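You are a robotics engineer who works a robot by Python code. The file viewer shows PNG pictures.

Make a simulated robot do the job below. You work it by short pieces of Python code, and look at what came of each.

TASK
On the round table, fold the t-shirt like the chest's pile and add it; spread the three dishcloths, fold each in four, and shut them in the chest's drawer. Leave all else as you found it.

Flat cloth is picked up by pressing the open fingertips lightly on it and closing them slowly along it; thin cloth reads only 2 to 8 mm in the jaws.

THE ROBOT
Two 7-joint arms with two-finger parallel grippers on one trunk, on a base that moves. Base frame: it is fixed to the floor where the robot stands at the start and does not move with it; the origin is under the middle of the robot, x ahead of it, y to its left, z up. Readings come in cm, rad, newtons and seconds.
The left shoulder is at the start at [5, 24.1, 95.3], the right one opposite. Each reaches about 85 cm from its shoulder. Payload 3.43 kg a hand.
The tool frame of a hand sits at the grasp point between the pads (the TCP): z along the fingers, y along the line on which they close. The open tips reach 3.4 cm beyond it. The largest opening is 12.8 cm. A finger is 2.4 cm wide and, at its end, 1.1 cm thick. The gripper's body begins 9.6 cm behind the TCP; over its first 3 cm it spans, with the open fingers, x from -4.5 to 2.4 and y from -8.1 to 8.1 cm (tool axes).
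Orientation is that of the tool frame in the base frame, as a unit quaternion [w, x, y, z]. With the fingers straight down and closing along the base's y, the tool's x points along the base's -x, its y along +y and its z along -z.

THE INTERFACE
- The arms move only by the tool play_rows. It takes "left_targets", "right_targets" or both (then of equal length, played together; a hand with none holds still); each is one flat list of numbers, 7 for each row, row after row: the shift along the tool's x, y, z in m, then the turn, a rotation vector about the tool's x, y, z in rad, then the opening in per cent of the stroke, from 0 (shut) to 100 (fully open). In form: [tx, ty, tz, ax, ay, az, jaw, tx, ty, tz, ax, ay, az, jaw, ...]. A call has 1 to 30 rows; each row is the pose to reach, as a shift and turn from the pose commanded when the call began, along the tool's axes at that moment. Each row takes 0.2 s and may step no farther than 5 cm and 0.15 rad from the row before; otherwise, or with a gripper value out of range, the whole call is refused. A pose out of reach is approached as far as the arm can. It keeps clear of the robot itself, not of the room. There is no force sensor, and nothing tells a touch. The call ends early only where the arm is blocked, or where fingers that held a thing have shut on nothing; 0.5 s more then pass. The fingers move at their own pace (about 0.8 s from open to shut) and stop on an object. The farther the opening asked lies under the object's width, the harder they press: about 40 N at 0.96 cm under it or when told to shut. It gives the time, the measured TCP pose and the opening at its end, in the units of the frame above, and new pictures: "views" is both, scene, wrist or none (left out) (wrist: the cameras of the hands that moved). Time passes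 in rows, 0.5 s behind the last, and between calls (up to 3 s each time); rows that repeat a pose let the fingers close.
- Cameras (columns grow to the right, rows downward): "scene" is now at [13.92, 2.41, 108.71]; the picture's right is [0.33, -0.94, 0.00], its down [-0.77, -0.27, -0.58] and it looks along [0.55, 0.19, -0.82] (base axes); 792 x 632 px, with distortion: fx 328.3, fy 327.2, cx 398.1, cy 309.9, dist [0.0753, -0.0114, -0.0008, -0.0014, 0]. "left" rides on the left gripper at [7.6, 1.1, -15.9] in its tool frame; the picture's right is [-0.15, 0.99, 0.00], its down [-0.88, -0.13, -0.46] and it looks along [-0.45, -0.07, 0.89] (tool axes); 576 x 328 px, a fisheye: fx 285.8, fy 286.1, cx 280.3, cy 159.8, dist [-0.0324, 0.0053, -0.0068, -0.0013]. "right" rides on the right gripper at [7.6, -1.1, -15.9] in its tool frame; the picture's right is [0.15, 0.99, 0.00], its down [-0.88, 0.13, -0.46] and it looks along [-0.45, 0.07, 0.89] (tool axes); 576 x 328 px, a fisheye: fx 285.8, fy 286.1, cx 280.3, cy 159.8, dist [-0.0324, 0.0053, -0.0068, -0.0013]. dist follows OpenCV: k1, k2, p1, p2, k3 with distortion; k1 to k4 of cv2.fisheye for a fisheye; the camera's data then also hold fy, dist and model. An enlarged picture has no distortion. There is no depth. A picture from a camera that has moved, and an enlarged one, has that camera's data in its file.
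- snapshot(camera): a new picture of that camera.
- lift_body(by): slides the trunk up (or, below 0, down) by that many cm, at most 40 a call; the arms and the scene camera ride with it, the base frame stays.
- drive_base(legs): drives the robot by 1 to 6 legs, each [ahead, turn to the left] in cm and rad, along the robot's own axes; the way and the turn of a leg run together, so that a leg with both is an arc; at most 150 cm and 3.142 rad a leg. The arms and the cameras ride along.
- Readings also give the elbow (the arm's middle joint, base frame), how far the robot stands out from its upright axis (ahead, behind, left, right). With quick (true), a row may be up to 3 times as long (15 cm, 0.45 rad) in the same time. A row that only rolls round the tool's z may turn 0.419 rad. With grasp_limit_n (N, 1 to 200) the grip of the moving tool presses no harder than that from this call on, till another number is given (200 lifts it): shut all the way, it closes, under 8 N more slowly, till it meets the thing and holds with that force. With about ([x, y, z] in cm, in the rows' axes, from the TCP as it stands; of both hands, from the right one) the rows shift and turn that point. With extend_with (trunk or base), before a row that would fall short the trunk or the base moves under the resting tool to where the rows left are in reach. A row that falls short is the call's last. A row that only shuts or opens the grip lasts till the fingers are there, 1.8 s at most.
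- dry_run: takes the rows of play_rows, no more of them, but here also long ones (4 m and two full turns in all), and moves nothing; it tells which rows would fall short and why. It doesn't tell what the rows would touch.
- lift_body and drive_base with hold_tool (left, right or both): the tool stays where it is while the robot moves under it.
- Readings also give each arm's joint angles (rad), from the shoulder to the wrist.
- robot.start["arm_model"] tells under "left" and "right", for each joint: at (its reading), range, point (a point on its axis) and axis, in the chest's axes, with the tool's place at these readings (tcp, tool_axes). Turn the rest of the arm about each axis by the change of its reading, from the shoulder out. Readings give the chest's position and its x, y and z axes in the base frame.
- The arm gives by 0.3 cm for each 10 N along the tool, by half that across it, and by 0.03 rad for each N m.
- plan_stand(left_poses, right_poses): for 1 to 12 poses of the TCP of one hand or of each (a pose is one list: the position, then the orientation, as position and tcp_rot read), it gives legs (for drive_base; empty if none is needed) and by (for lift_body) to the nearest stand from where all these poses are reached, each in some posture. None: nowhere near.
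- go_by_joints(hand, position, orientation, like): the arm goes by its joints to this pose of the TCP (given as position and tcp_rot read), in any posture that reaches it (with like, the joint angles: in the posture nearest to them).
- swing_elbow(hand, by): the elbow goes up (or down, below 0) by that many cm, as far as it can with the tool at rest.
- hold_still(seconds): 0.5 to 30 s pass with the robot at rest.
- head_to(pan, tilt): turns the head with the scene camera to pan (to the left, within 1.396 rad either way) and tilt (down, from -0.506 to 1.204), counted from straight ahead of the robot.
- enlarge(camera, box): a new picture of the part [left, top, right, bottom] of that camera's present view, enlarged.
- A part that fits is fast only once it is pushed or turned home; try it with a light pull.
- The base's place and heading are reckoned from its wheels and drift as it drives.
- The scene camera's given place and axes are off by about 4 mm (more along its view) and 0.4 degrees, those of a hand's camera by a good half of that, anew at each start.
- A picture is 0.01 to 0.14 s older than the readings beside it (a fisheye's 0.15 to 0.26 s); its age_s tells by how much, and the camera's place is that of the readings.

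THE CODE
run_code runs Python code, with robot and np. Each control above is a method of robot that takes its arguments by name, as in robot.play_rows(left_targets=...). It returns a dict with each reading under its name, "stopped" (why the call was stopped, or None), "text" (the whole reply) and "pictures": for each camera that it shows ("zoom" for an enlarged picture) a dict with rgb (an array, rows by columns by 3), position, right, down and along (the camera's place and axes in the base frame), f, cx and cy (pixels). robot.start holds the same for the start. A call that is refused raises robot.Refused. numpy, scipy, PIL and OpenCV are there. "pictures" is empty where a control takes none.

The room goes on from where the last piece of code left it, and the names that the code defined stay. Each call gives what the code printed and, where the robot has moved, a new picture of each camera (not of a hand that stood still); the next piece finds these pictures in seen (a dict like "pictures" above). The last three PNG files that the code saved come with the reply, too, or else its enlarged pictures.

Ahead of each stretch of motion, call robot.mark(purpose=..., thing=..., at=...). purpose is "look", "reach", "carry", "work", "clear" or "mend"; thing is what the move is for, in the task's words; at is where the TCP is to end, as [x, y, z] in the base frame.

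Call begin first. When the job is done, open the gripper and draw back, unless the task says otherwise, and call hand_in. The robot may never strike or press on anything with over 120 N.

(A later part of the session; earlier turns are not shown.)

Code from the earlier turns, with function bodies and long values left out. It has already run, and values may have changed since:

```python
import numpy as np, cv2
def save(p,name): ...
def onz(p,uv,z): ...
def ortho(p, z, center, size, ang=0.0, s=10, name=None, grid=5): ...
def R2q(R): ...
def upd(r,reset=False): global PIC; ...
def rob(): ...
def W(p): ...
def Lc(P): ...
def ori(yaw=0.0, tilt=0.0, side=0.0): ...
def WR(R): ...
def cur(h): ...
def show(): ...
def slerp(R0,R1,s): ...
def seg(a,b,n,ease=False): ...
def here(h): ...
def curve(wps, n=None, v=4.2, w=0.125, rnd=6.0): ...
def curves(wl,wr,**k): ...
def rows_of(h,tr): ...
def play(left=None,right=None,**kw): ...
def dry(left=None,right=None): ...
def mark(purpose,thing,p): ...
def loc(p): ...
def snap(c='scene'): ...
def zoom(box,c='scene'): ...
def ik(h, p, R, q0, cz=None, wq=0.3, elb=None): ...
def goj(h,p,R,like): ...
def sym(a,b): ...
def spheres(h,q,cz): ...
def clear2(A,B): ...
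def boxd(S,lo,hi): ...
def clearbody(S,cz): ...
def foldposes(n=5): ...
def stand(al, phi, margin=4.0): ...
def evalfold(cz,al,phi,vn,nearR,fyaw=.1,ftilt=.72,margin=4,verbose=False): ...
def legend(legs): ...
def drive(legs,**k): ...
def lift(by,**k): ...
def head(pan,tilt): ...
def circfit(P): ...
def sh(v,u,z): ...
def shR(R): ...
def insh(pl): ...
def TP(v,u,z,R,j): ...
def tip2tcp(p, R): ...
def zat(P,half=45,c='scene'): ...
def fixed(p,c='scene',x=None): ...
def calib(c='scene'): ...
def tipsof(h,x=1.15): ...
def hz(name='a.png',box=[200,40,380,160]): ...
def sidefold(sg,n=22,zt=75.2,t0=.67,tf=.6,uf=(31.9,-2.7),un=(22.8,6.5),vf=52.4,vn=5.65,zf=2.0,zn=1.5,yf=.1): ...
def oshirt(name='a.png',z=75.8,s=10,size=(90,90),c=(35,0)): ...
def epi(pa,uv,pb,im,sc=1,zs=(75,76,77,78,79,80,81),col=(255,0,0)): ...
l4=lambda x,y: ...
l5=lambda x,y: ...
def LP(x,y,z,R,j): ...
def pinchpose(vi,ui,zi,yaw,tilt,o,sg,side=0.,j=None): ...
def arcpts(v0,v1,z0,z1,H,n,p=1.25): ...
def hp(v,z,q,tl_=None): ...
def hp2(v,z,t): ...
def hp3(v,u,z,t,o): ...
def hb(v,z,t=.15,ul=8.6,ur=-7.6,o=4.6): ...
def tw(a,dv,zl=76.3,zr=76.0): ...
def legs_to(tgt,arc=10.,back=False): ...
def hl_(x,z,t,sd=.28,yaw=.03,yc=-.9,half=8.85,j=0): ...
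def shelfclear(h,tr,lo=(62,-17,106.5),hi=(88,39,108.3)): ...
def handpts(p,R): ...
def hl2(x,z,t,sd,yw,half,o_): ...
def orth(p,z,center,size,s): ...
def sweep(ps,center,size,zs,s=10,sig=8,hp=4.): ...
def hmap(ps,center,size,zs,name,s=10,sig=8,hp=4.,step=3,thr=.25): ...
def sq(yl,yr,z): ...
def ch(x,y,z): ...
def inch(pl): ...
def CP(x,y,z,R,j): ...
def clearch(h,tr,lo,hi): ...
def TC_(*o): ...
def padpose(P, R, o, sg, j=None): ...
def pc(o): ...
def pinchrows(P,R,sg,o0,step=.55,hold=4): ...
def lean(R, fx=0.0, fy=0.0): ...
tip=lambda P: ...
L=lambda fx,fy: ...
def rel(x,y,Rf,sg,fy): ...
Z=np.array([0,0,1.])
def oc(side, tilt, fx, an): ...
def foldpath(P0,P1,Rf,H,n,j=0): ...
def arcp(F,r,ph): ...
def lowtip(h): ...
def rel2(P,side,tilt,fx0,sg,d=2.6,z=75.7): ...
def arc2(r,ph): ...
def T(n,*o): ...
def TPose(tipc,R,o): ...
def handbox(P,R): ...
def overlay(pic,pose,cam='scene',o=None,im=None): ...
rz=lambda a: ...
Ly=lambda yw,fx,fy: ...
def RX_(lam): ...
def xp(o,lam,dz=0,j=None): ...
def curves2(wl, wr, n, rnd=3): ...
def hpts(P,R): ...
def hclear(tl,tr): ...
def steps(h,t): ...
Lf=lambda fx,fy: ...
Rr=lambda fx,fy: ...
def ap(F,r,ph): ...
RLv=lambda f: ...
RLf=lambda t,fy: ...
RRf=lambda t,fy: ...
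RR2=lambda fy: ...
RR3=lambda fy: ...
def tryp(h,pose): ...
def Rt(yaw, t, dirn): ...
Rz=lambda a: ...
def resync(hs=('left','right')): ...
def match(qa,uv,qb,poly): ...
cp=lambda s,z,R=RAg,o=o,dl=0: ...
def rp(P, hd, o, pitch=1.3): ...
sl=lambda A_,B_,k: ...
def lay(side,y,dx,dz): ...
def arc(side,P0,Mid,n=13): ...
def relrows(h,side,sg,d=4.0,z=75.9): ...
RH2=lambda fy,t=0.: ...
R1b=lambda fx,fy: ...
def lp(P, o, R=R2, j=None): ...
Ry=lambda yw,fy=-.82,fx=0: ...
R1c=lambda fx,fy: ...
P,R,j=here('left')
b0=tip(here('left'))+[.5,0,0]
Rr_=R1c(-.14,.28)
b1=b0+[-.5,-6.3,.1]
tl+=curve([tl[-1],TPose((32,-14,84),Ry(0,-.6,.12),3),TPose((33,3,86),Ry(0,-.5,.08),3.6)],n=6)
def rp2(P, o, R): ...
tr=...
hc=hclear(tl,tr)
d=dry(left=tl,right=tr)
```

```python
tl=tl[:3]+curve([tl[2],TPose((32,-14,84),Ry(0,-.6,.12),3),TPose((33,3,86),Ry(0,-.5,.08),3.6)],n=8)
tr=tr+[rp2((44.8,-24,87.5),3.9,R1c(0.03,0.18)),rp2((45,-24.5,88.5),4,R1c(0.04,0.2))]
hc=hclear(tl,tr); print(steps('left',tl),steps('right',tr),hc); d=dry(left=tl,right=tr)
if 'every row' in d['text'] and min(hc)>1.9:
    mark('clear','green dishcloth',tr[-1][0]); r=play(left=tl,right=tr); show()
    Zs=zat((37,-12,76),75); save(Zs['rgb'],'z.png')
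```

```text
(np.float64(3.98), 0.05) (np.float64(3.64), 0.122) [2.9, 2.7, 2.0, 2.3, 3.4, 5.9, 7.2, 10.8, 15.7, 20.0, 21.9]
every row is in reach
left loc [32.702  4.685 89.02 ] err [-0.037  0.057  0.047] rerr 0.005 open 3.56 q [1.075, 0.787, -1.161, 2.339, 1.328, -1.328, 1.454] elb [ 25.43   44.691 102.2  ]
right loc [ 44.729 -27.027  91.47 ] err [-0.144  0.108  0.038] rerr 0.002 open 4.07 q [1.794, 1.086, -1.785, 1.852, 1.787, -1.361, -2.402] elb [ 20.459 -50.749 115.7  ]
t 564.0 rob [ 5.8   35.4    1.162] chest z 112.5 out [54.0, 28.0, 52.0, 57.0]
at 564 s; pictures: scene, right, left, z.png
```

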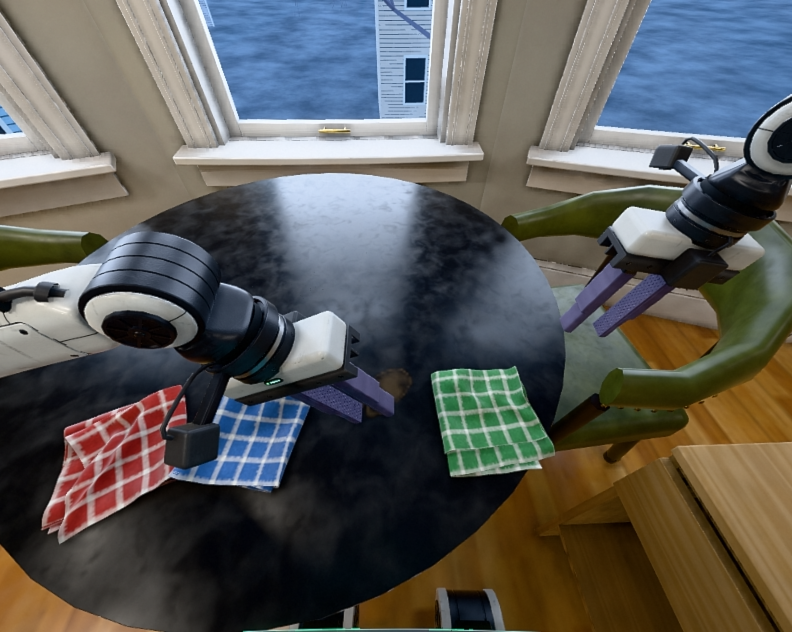

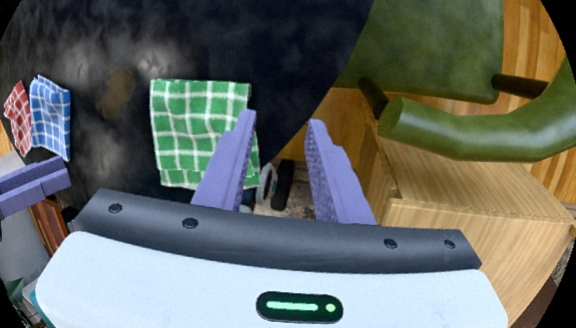

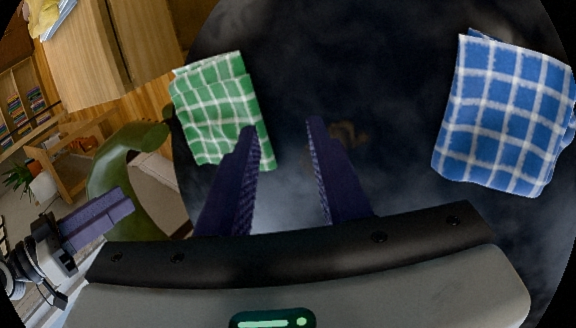

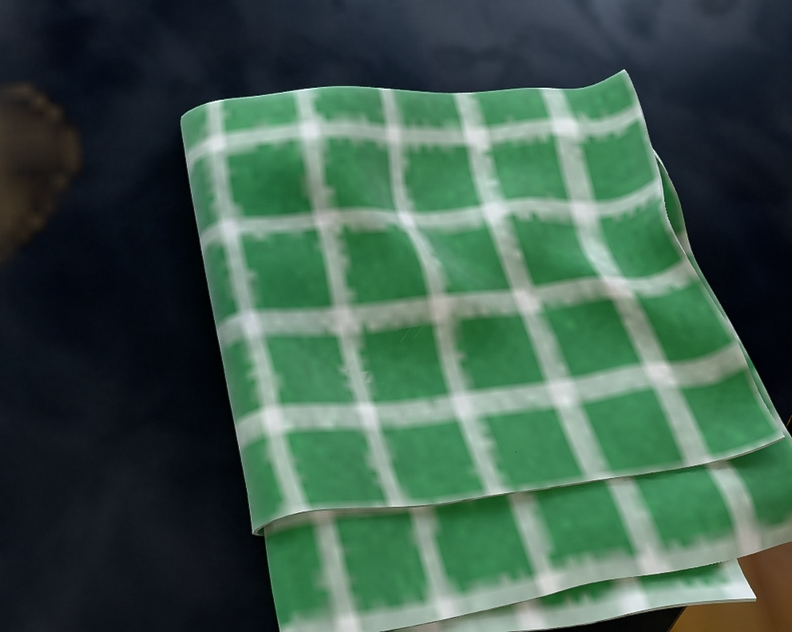

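```python
Zs=zat((37,-11,76),85); qs=loc(fixed(Zs,'scene')); ortho(qs,75.6,(37,-11),(26,26),0,28,'o.png',2)
Zl=zoom([160,30,300,190],'left'); Zr=zoom([135,60,275,200],'right'); save(np.hstack([Zl['rgb'],Zr['rgb']]),'h.png')
ql,qr=loc(fixed(Zl,'left')),loc(fixed(Zr,'right'))
```

```text
at 564 s; pictures: o.png, h.png
```

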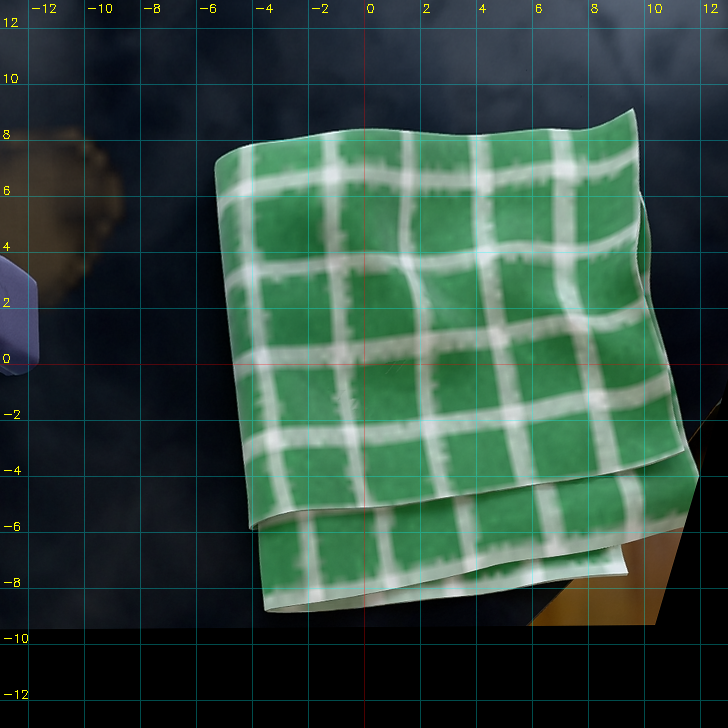

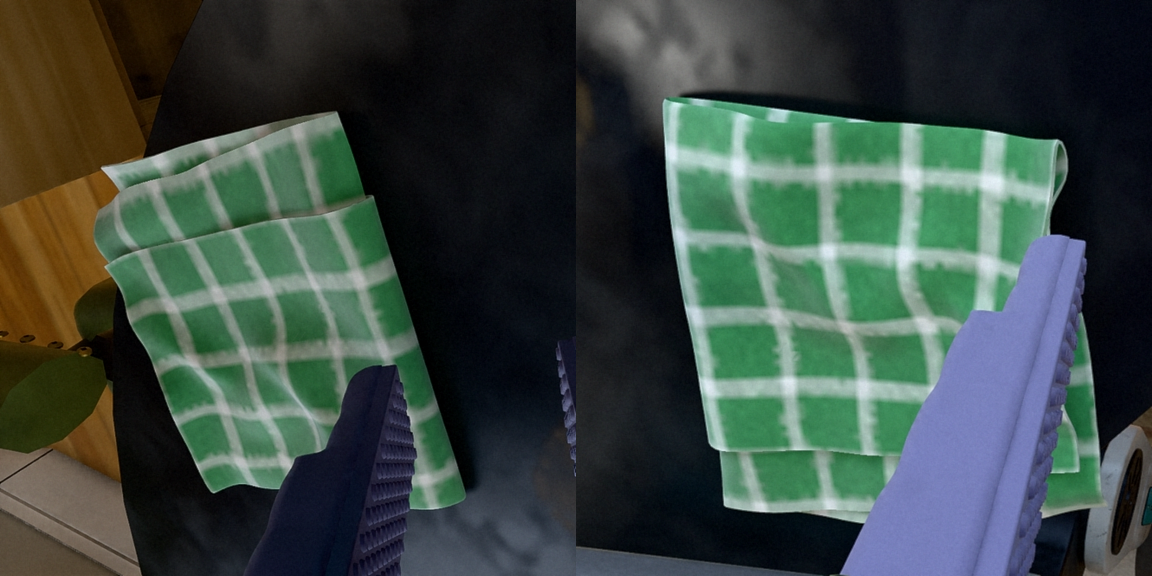

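```python
an=0.1; e1=np.array([np.cos(an),np.sin(an),0]); e2=np.array([-np.sin(an),np.cos(an),0])
RG=ori(an,0); PG=np.array([36.9,-6.35,75.02])-3.0*e2
wl=[here('left'),padpose(PG+Z*7+e2*3.5,lean(RG,0,-.2),4.4,-1),padpose(PG+Z*3,RG,4.4,-1),padpose(PG+Z*1.3,RG,4.4,-1)]
tl=curve(wl,w=.13,v=3.2,rnd=2)+[padpose(PG,RG,4.4,-1)]+pinchrows(PG,RG,-1,4.4)
hc=hclear(tl,[here('right')]*len(tl)); print(len(tl),steps('left',tl),min(hc)); d=dry(left=tl)
if 'every row' in d['text'] and min(hc)>2.5:
    mark('reach','green dishcloth',tl[-1][0]); r=play(left=tl); show()
    Zs=zat((37,-11,76),70); save(Zs['rgb'],'z.png')
    Zl,Zr=hz('h.png',[130,40,360,230])
```

```text
17 (np.float64(3.07), 0.111) 7.6
every row is in reach
left loc [37.276 -9.168 78.7  ] err [0.086 0.067 0.28 ] rerr 0.004 open 0.44 q [1.208, -0.044, -1.506, 1.485, 1.201, -1.616, 1.611] elb [ 33.56   20.641 101.7  ]
right loc [ 44.663 -27.001  91.47 ] err [-0.21   0.134  0.038] rerr 0.005 open 4.07 q [1.794, 1.086, -1.785, 1.852, 1.785, -1.361, -2.402] elb [ 20.459 -50.749 115.7  ]
t 567.5 rob [ 5.8   35.4    1.162] chest z 112.53 out [54.0, 28.0, 29.0, 57.0]
at 568 s; pictures: scene, left, z.png, h.png
```

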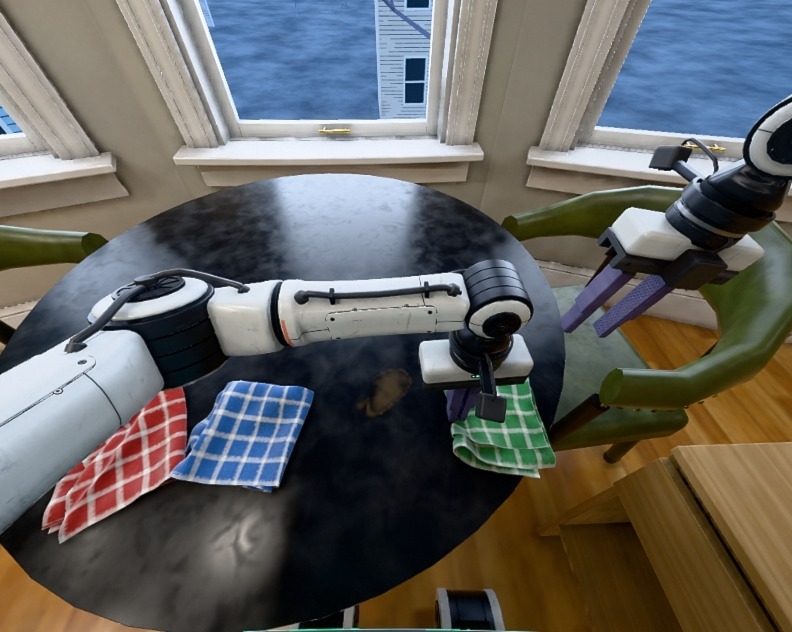

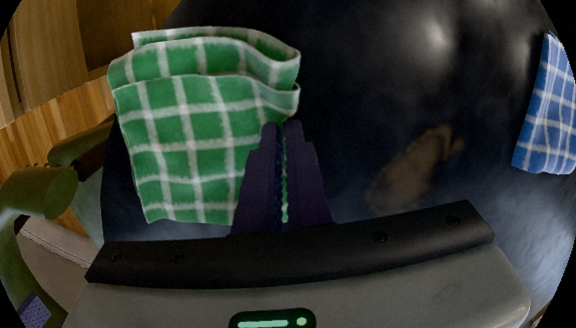

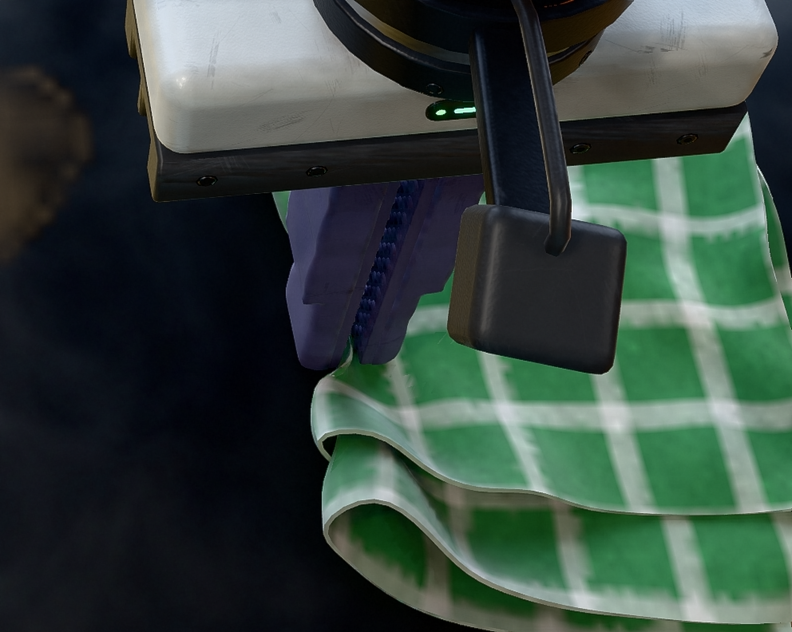

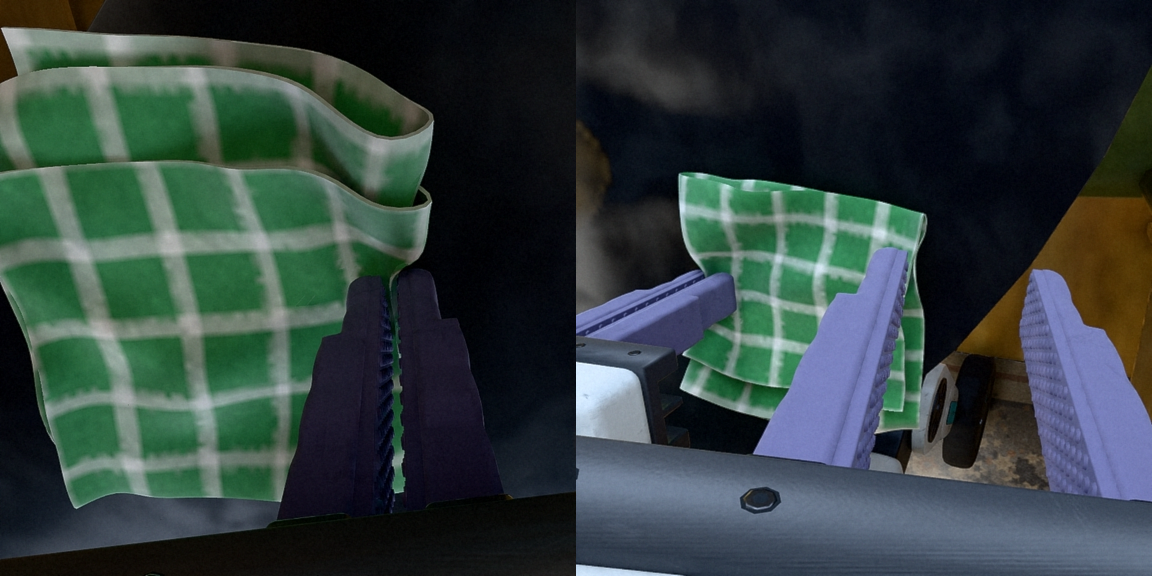

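```python
wl=[here('left'),TPose((37.5,-9.3,80),lean(RG,0.02,-.08),0),TPose((39,-7,87),lean(RG,.1,-.15),0),TPose((42,-2,95),lean(RG,.25,-.15),0)]
tl=curve(wl,v=2.8,rnd=3)
hc=hclear(tl,[here('right')]*len(tl)); print(len(tl),steps('left',tl),min(hc)); d=dry(left=tl)
if 'every row' in d['text'] and min(hc)>2.5:
    mark('carry','green dishcloth',tl[-1][0]); r=play(left=tl); show()
    Zs=zat((42,-2,88),70); save(Zs['rgb'],'z.png')
    Zl,Zr=hz('h.png',[20,10,380,260])
```

```text
9 (np.float64(2.73), 0.044) 5.2
every row is in reach
left loc [41.167 -1.445 98.3  ] err [0.005 0.052 0.043] rerr 0.005 open 0.21 q [1.527, 0.278, -1.253, 1.901, 1.374, -1.731, 1.667] elb [ 35.005  30.639 111.9  ]
right loc [ 44.68  -27.015  91.42 ] err [-0.192  0.12  -0.012] rerr 0.005 open 4.07 q [1.794, 1.086, -1.789, 1.852, 1.785, -1.36, -2.402] elb [ 20.459 -50.749 115.7  ]
t 569.8 rob [ 5.8   35.4    1.162] chest z 112.58 out [54.0, 28.0, 37.0, 57.0]
at 570 s; pictures: scene, left, z.png, h.png
```

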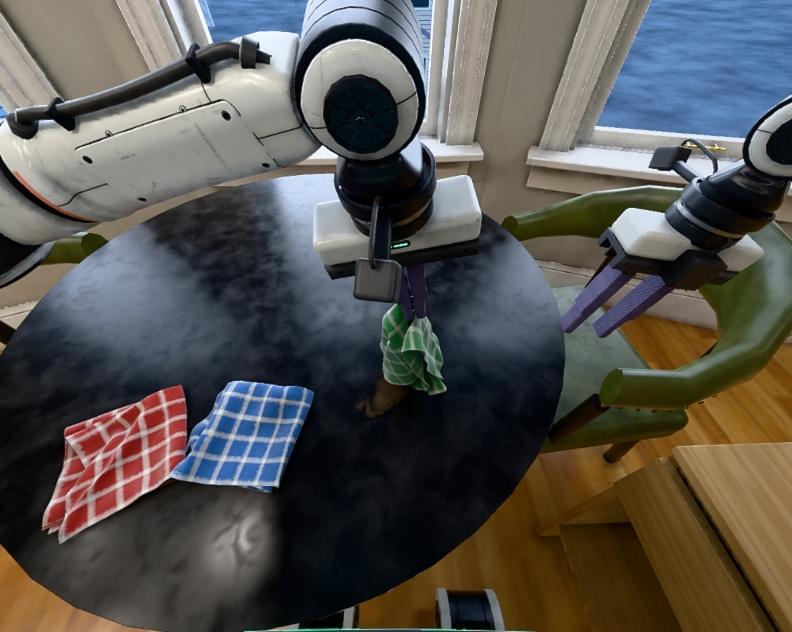

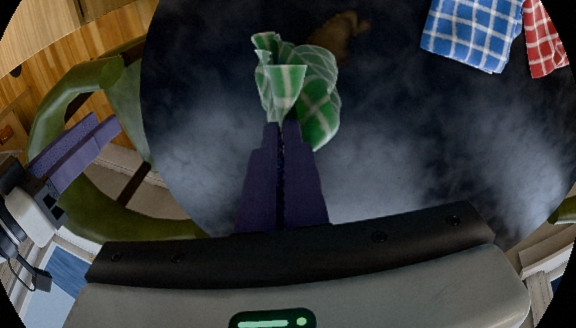

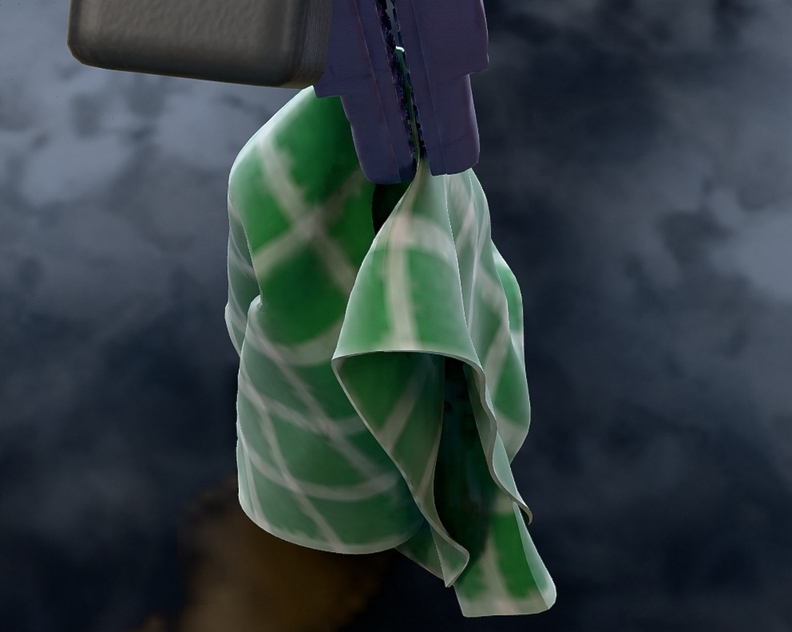

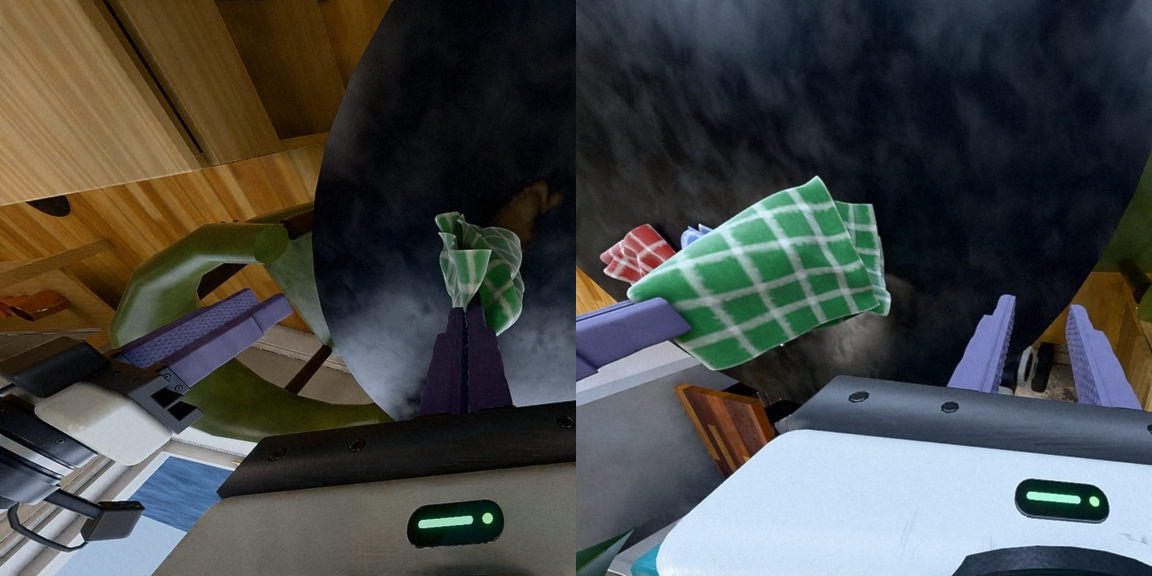

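```python
Zs=zat((42,-2,87),60); save(Zs['rgb'],'z.png')
Zl=zoom([230,20,360,160],'left'); Zr=zoom([30,70,230,230],'right'); save(np.hstack([Zl['rgb'],Zr['rgb']]),'h.png')
qs,ql,qr=loc(fixed(Zs,'scene')),loc(fixed(Zl,'left')),loc(fixed(Zr,'right'))
print(qs['position'],ql['position'],qr['position'])
```

```text
[ 15.036   0.029 126.188] [ 29.696   0.79  111.352] [ 51.396 -29.123 107.407]
at 571 s; pictures: z.png, h.png
```

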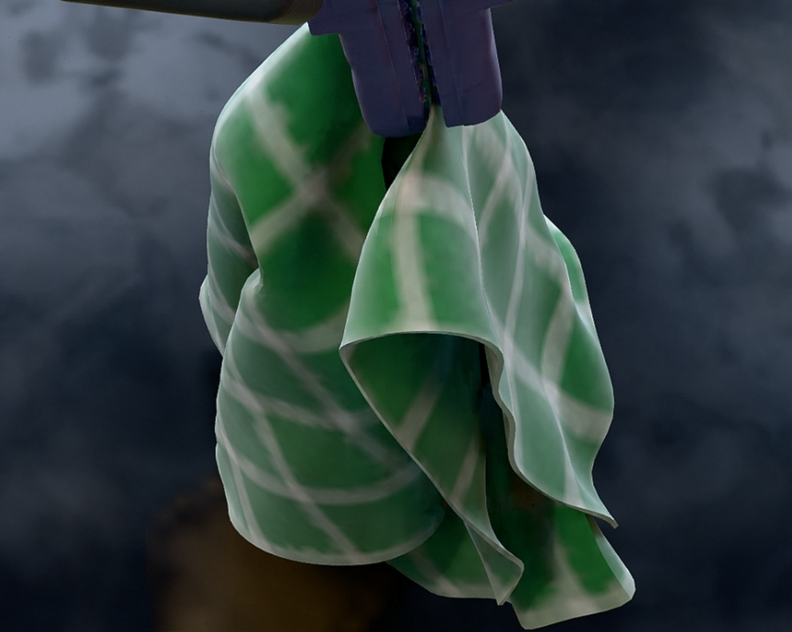

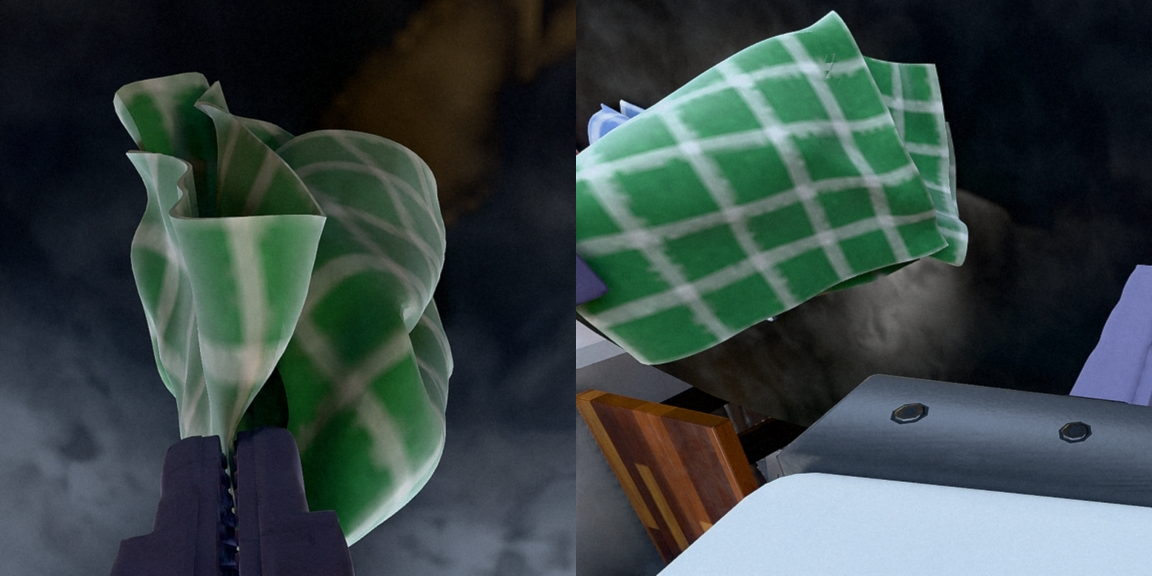

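```python
print('tip',tip(here('left')))
T('notch',(qs,(260,277)),(ql,(410,330)))
T('left corner',(qs,(200,293)),(ql,(453,372)))
T('shoulder',(qs,(213,140)),(ql,(443,455)))
T('ridge near end',(qs,(342,347)),(ql,(326,216)))
T('outer top corner',(qs,(617,526)),(ql,(128,152)),(qr,(834-576,11)))
T('outer bottom corner',(qs,(501,603)),(ql,(218,82)))
T('outer bottom corner b',(qs,(522,568)),(ql,(195,107)))
T('inner corner a',(qs,(633,590)),(ql,(114,98)),(qr,(934-576,64)))
T('inner corner b',(qs,(527,629)),(ql,(205,73)))
T('right bulge',(qs,(556,220)),(ql,(172,398)))
T('right bulge r',(qs,(556,220)),(qr,(650-576,363)))
T('top far corner',(qs,(613,410)),(qr,(946-576,246)))
for z in (78,80,82,84): print(z,onz(qr,(946-576,246),z).round(1),onz(qr,(962-576,263),z).round(1))
```

```text
tip [42. -2. 95.]
notch [41.61  1.29 89.03] [0.05, 0.05]
left corner [50.03  3.32 76.5 ] [0.01, 0.01]
shoulder [44.12  2.26 90.48] [0.01, 0.01]
ridge near end [37.27 -0.39 92.93] [0.03, 0.03]
outer top corner [44.64 -6.06 80.73] [3.84, 4.31, 8.1]
outer bottom corner [38.34 -4.15 80.97] [0.04, 0.04]
outer bottom corner b [38.62 -4.59 82.14] [0.01, 0.01]
inner corner a [43.94 -7.06 76.48] [2.77, 4.06, 6.79]
inner corner b [38.63 -4.86 79.09] [0.08, 0.08]
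right bulge [46.05 -5.53 85.12] [0.08, 0.08]
right bulge r [38.34 -4.37 95.06] [0.26, 0.26]
top far corner [41.2  -7.44 83.27] [1.01, 1.01]
78 [38.3 -3.9 78. ] [37.3 -5.  78. ]
80 [39.2 -5.6 80. ] [38.3 -6.7 80. ]
82 [40.1 -7.3 82. ] [39.2 -8.3 82. ]
84 [41. -9. 84.] [40.2 -9.9 84. ]
at 571 s; pictures: none, as the robot has not moved
```

```python
wl=[here('left'),TPose((45,0,95.5),Ly(-.7,.25,-.15),0),TPose((47,2,96),oc(1,.12,.25,0),0)]
wr=[here('right'),TPose((45,-22,93),Ly(2.4,.15,.45),3.6),TPose((46,-17,97),oc(-1,.6,.2,0),3.6)]
tl,tr=curves2(wl,wr,14)
hc=hclear(tl,tr); print(steps('left',tl),steps('right',tr),min(hc)); d=dry(left=tl,right=tr)
if 'every row' in d['text'] and min(hc)>2.5 and max(steps('left',tl)[1],steps('right',tr)[1])<.15:
    mark('mend','green dishcloth',tr[-1][0]); r=play(left=tl,right=tr); show()
    Zs=zat((47,0,89),70); save(Zs['rgb'],'z.png')
```

```text
(np.float64(0.7), 0.175) (np.float64(1.18), 0.157) 10.1
every row is in reach
at 571 s; pictures: scene
```

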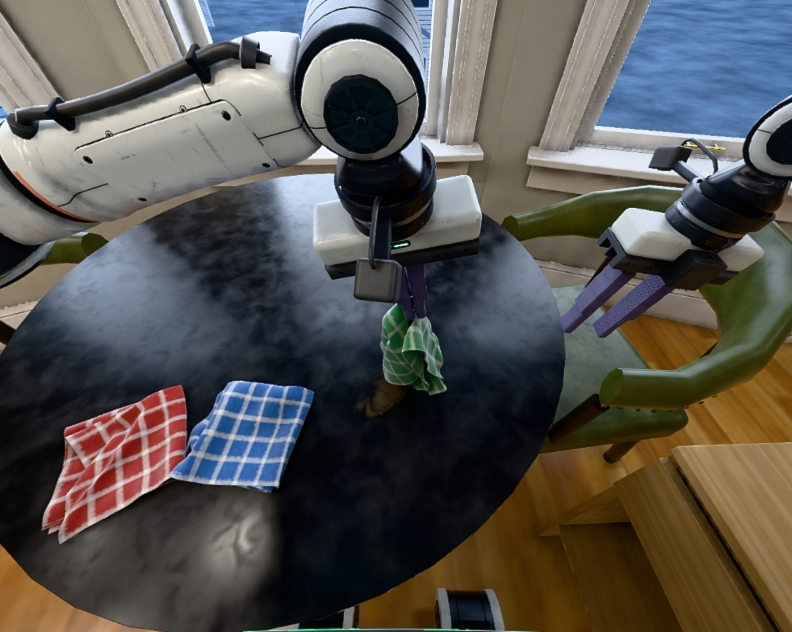

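```python
tl,tr=curves2(wl,wr,17)
print(steps('left',tl),steps('right',tr))
mark('mend','green dishcloth',tr[-1][0]); r=play(left=tl,right=tr); show()
Zs=zat((47,0,89),70); save(Zs['rgb'],'z.png')
```

```text
(np.float64(0.58), 0.144) (np.float64(0.97), 0.129)
left loc [46.149  2.424 99.27 ] err [-0.016  0.017 -0.001] rerr 0.001 open 0.21 q [1.613, 0.379, -1.316, 1.787, 1.438, -1.663, -0.199] elb [ 34.14   33.643 114.2  ]
right loc [ 45.329 -18.801  99.78 ] err [-0.114  0.119  0.03 ] rerr 0.006 open 3.77 q [1.897, 1.145, -1.759, 1.927, 2.065, -1.084, -0.925] elb [ 18.563 -51.68  116.8  ]
t 574.8 rob [ 5.8   35.4    1.162] chest z 112.49 out [51.0, 28.0, 40.0, 58.0]
at 575 s; pictures: scene, right, left, z.png
```

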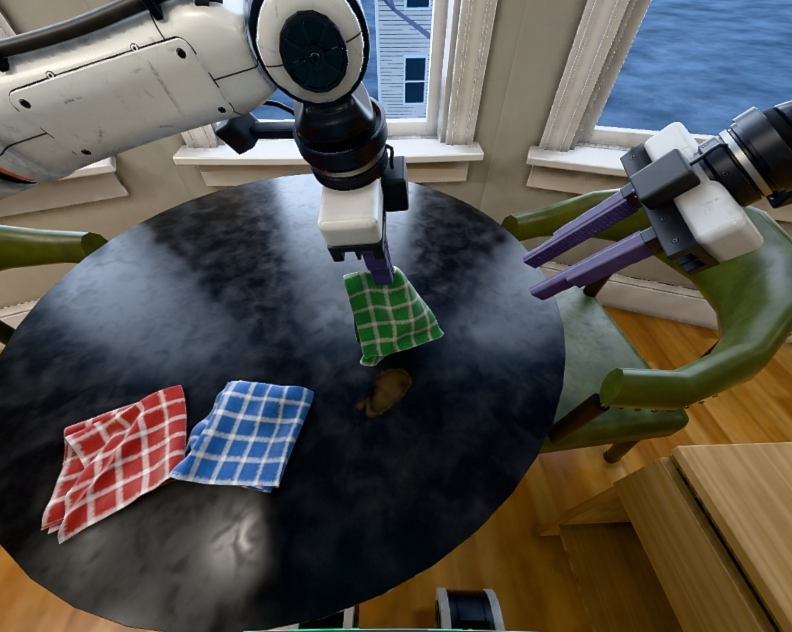

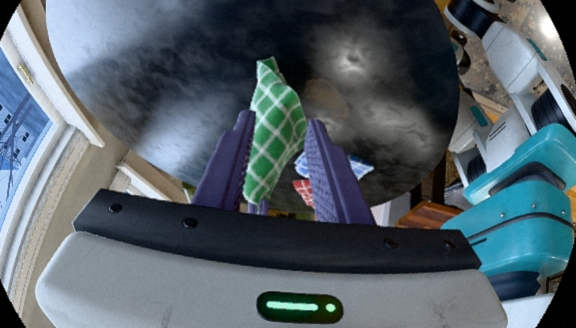

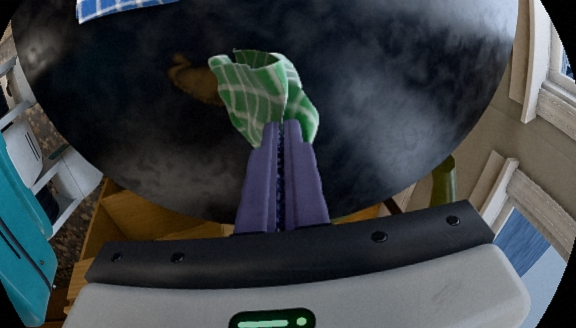

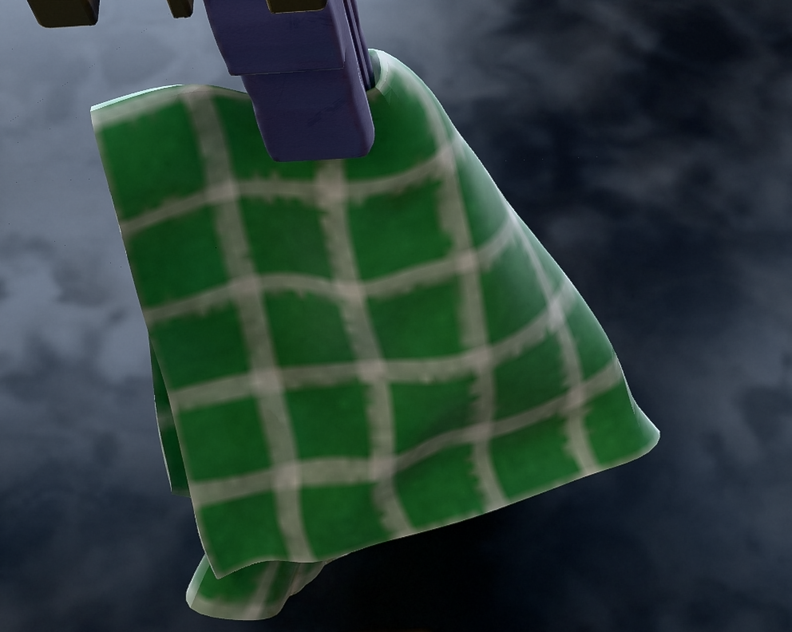

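```python
wl=[here('left'),TPose((46.5,2,96),Ly(-2.9,.2,-.15),0)]
tl=curve(wl,w=.14)
hc=hclear(tl,[here('right')]*len(tl)); print(len(tl),steps('left',tl),min(hc)); d=dry(left=tl)
if 'every row' in d['text'] and min(hc)>2.5:
    mark('mend','green dishcloth',tl[-1][0]); r=play(left=tl); show()
    Zs=zat((47,0,89),70); save(Zs['rgb'],'z.png')
    Zr=zoom([205,40,365,215],'right'); Zl=zoom([190,20,370,200],'left'); save(np.hstack([Zl['rgb'],Zr['rgb']]),'h.png')
    qs,ql,qr=loc(fixed(Zs,'scene')),loc(fixed(Zl,'left')),loc(fixed(Zr,'right'))
```

```text
11 (np.float64(0.04), 0.14) 13.6
every row is in reach
left loc [45.819  2.532 99.32 ] err [-0.008  0.027  0.026] rerr 0.003 open 0.21 q [1.627, 0.4, -1.332, 1.77, 1.504, -1.63, -1.534] elb [ 33.897  34.203 114.7  ]
right loc [ 45.327 -18.823  99.78 ] err [-0.111  0.087  0.03 ] rerr 0.008 open 3.77 q [1.897, 1.145, -1.759, 1.927, 2.065, -1.084, -0.927] elb [ 18.568 -51.667 116.9  ]
t 578.2 rob [ 5.81  35.4    1.162] chest z 112.54 out [52.0, 28.0, 40.0, 58.0]
at 578 s; pictures: scene, left, z.png, h.png
```

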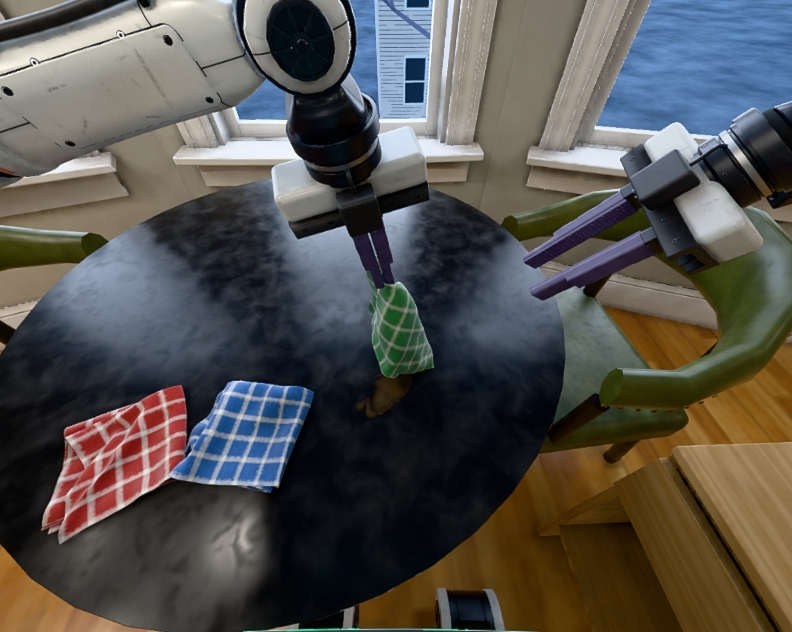

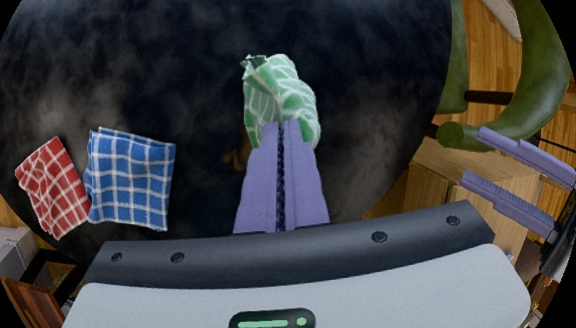

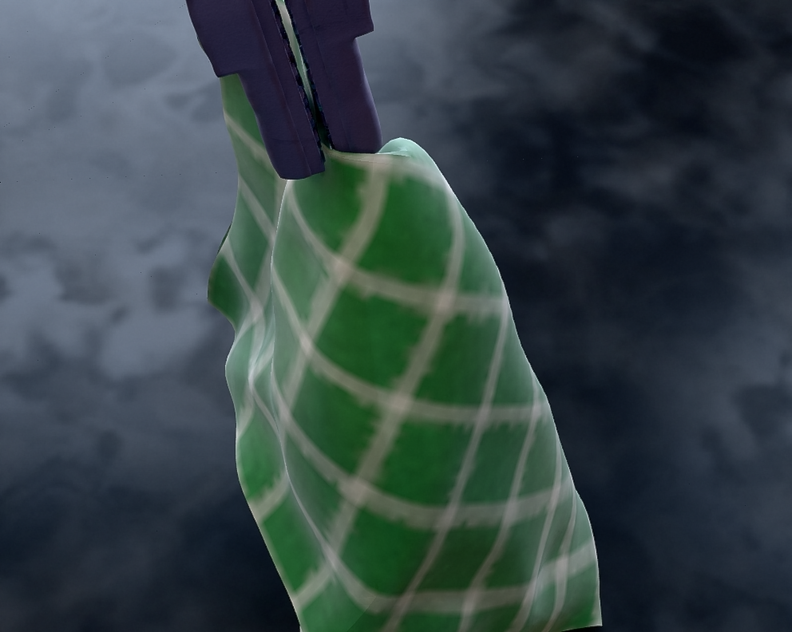

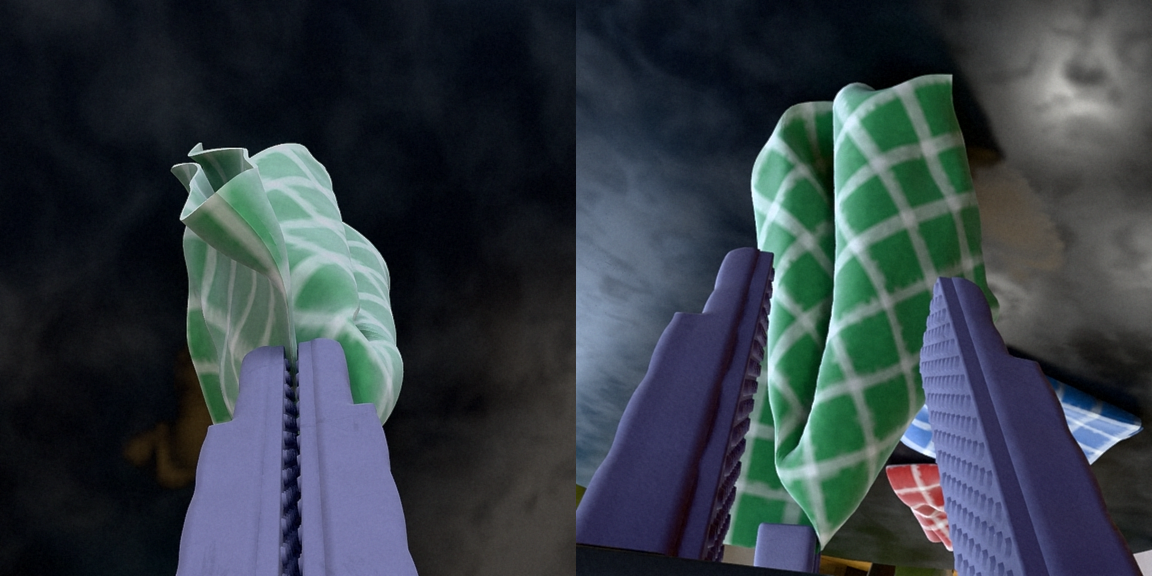

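```python
Rl=lambda fy:Ly(-3.0,0.05,fy)
wl=[here('left'),TPose((44,-8,93.5),Ly(-2.95,.12,-.3),0),TPose((43,-11,89.5),Rl(-.35),0),TPose((43,-6,83.5),Rl(-.35),0),TPose((43,0.5,78.3),Rl(-.35),0),TPose((43,4,76.8),Rl(-.35),0)]
tl=curve(wl,v=3.0,rnd=3)
wr=[here('right'),TPose((44,-27,96),oc(-1,.5,.2,0),3.8)]
tr=curve(wr,n=5)+[wr[-1]]*(len(tl)-5)
hc=hclear(tl,tr); print(len(tl),steps('left',tl),steps('right',tr),min(hc)); d=dry(left=tl,right=tr)
if 'every row' in d['text'] and min(hc)>2.5:
    mark('mend','green dishcloth',tl[-1][0]); r=play(left=tl,right=tr); show()
    Zs=zat((43,-4,77),80); save(Zs['rgb'],'z.png')
    Zl,Zr=hz('h.png',[170,20,470,260])
```

```text
13 (np.float64(2.91), 0.052) (np.float64(3.16), 0.032) 13.6
every row is in reach
left loc [42.891  5.241 79.98 ] err [ 0.057  0.076 -0.01 ] rerr 0.001 open 0.21 q [1.204, 0.632, -1.456, 1.85, 1.342, -1.206, -1.81] elb [ 29.241  40.675 103.3  ]
right loc [ 43.23  -28.548  98.9  ] err [-0.177  0.082 -0.024] rerr 0.008 open 3.77 q [1.902, 1.349, -1.73, 1.909, 2.03, -1.281, -1.084] elb [ 12.974 -54.101 115.   ]
t 581.9 rob [ 5.8   35.4    1.162] chest z 112.49 out [52.0, 28.0, 47.0, 60.0]
at 582 s; pictures: scene, right, left, z.png, h.png
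```

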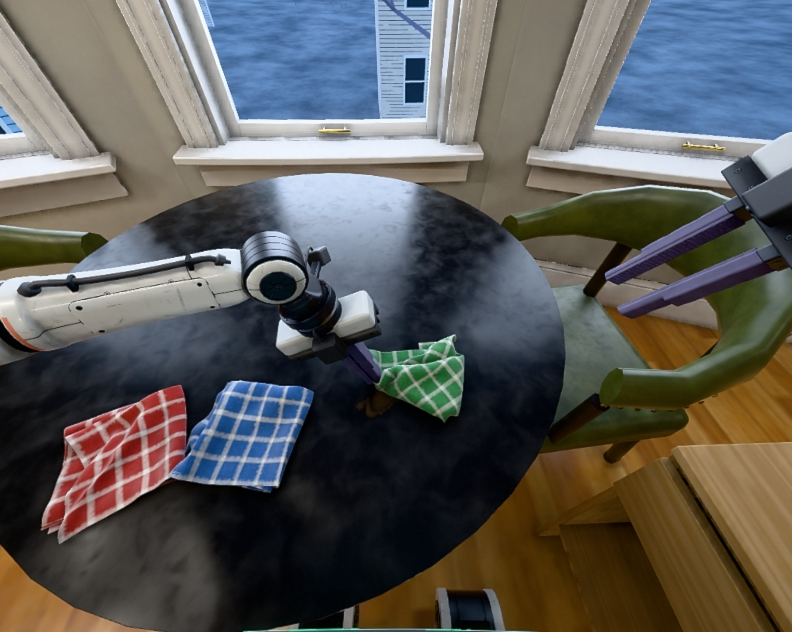

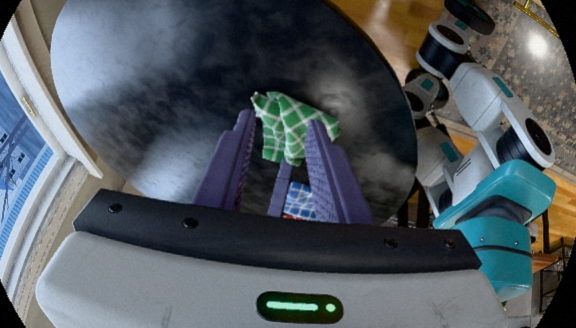

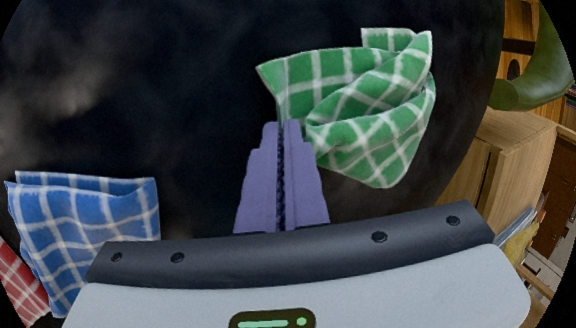

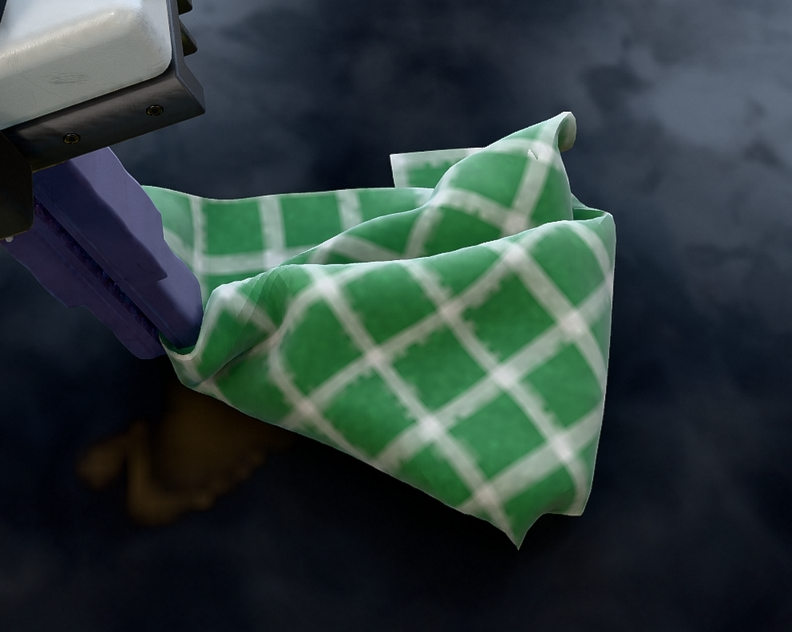

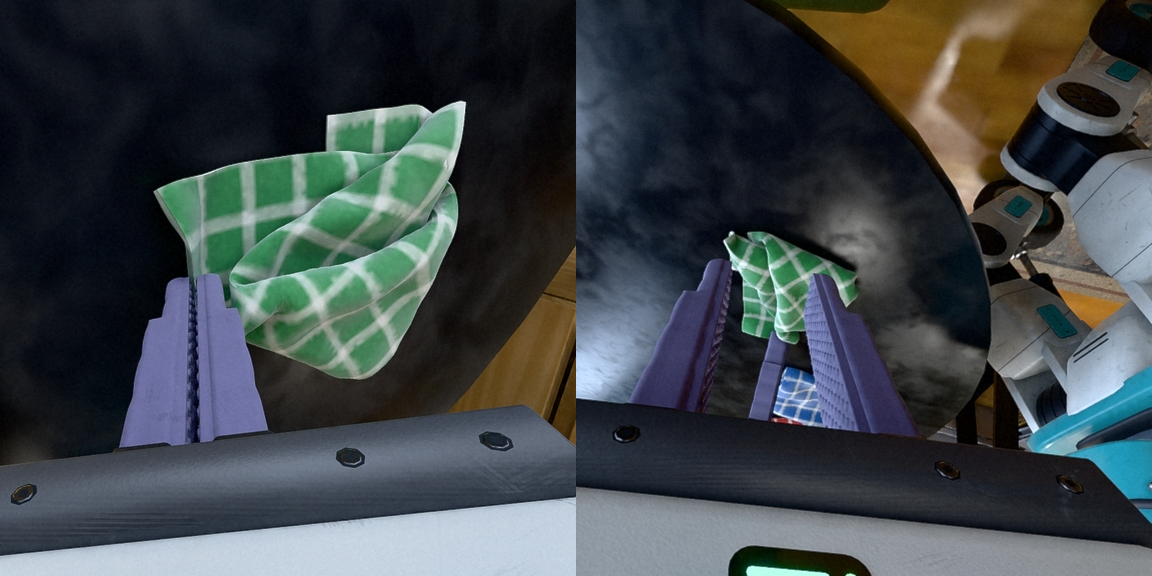

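```python
qs,ql=loc(fixed(Zs,'scene')),loc(fixed(Zl,'left'))
Cn=T('corner',(qs,(391,155)),(ql,(327,115))); print(onz(ql,(327,115),75.15),onz(ql,(415,105),75.15),onz(ql,(326,152),75.3))
P,R,j=here('left')
tl=[(P,R,pc(2.0)),(P+[0,.8,1.2],R,pc(3.2))]
tl+=curve([tl[-1],TPose((44,3.5,83),Ly(-2.7,.05,-.25),4),TPose((47,-2.5,85),Ly(-2.0,.03,-.12),4.3),TPose((49.3,-5.2,82),oc(1,.04,0,0),4.3)],w=.14)
hc=hclear(tl,[here('right')]*len(tl)); print(len(tl),steps('left',tl),min(hc)); d=dry(left=tl)
if 'every row' in d['text'] and min(hc)>2.5:
    mark('mend','green dishcloth',tl[-1][0]); r=play(left=tl); show()
    Zs=zat((45,-4,77),70); save(Zs['rgb'],'z.png')
    Zl,Zr=hz('h.png',[170,40,370,240])
    qs,ql,qr=loc(fixed(Zs,'scene')),loc(fixed(Zl,'left')),loc(fixed(Zr,'right'))
```

```text
corner [51.2  -3.85 75.02] [0.05, 0.05]
[51.161 -3.702 75.15 ] [51.659 -9.164 75.15 ] [49.48  -3.764 75.3  ]
14 (np.float64(2.12), 0.141) 17.1
every row is in reach
left loc [49.252 -5.092 85.44 ] err [-0.048 -0.027  0.043] rerr 0.002 open 4.21 q [1.415, 0.016, -1.452, 1.185, 1.398, -1.583, -0.415] elb [ 35.365  22.513 108.   ]
right loc [ 43.23  -28.548  98.91 ] err [-0.177  0.082 -0.014] rerr 0.008 open 3.77 q [1.901, 1.349, -1.73, 1.909, 2.03, -1.281, -1.084] elb [ 12.974 -54.101 115.1  ]
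t 585.6 rob [ 5.8   35.4    1.162] chest z 112.55 out [56.0, 28.0, 29.0, 60.0]
at 586 s; pictures: scene, left, z.png, h.png
```

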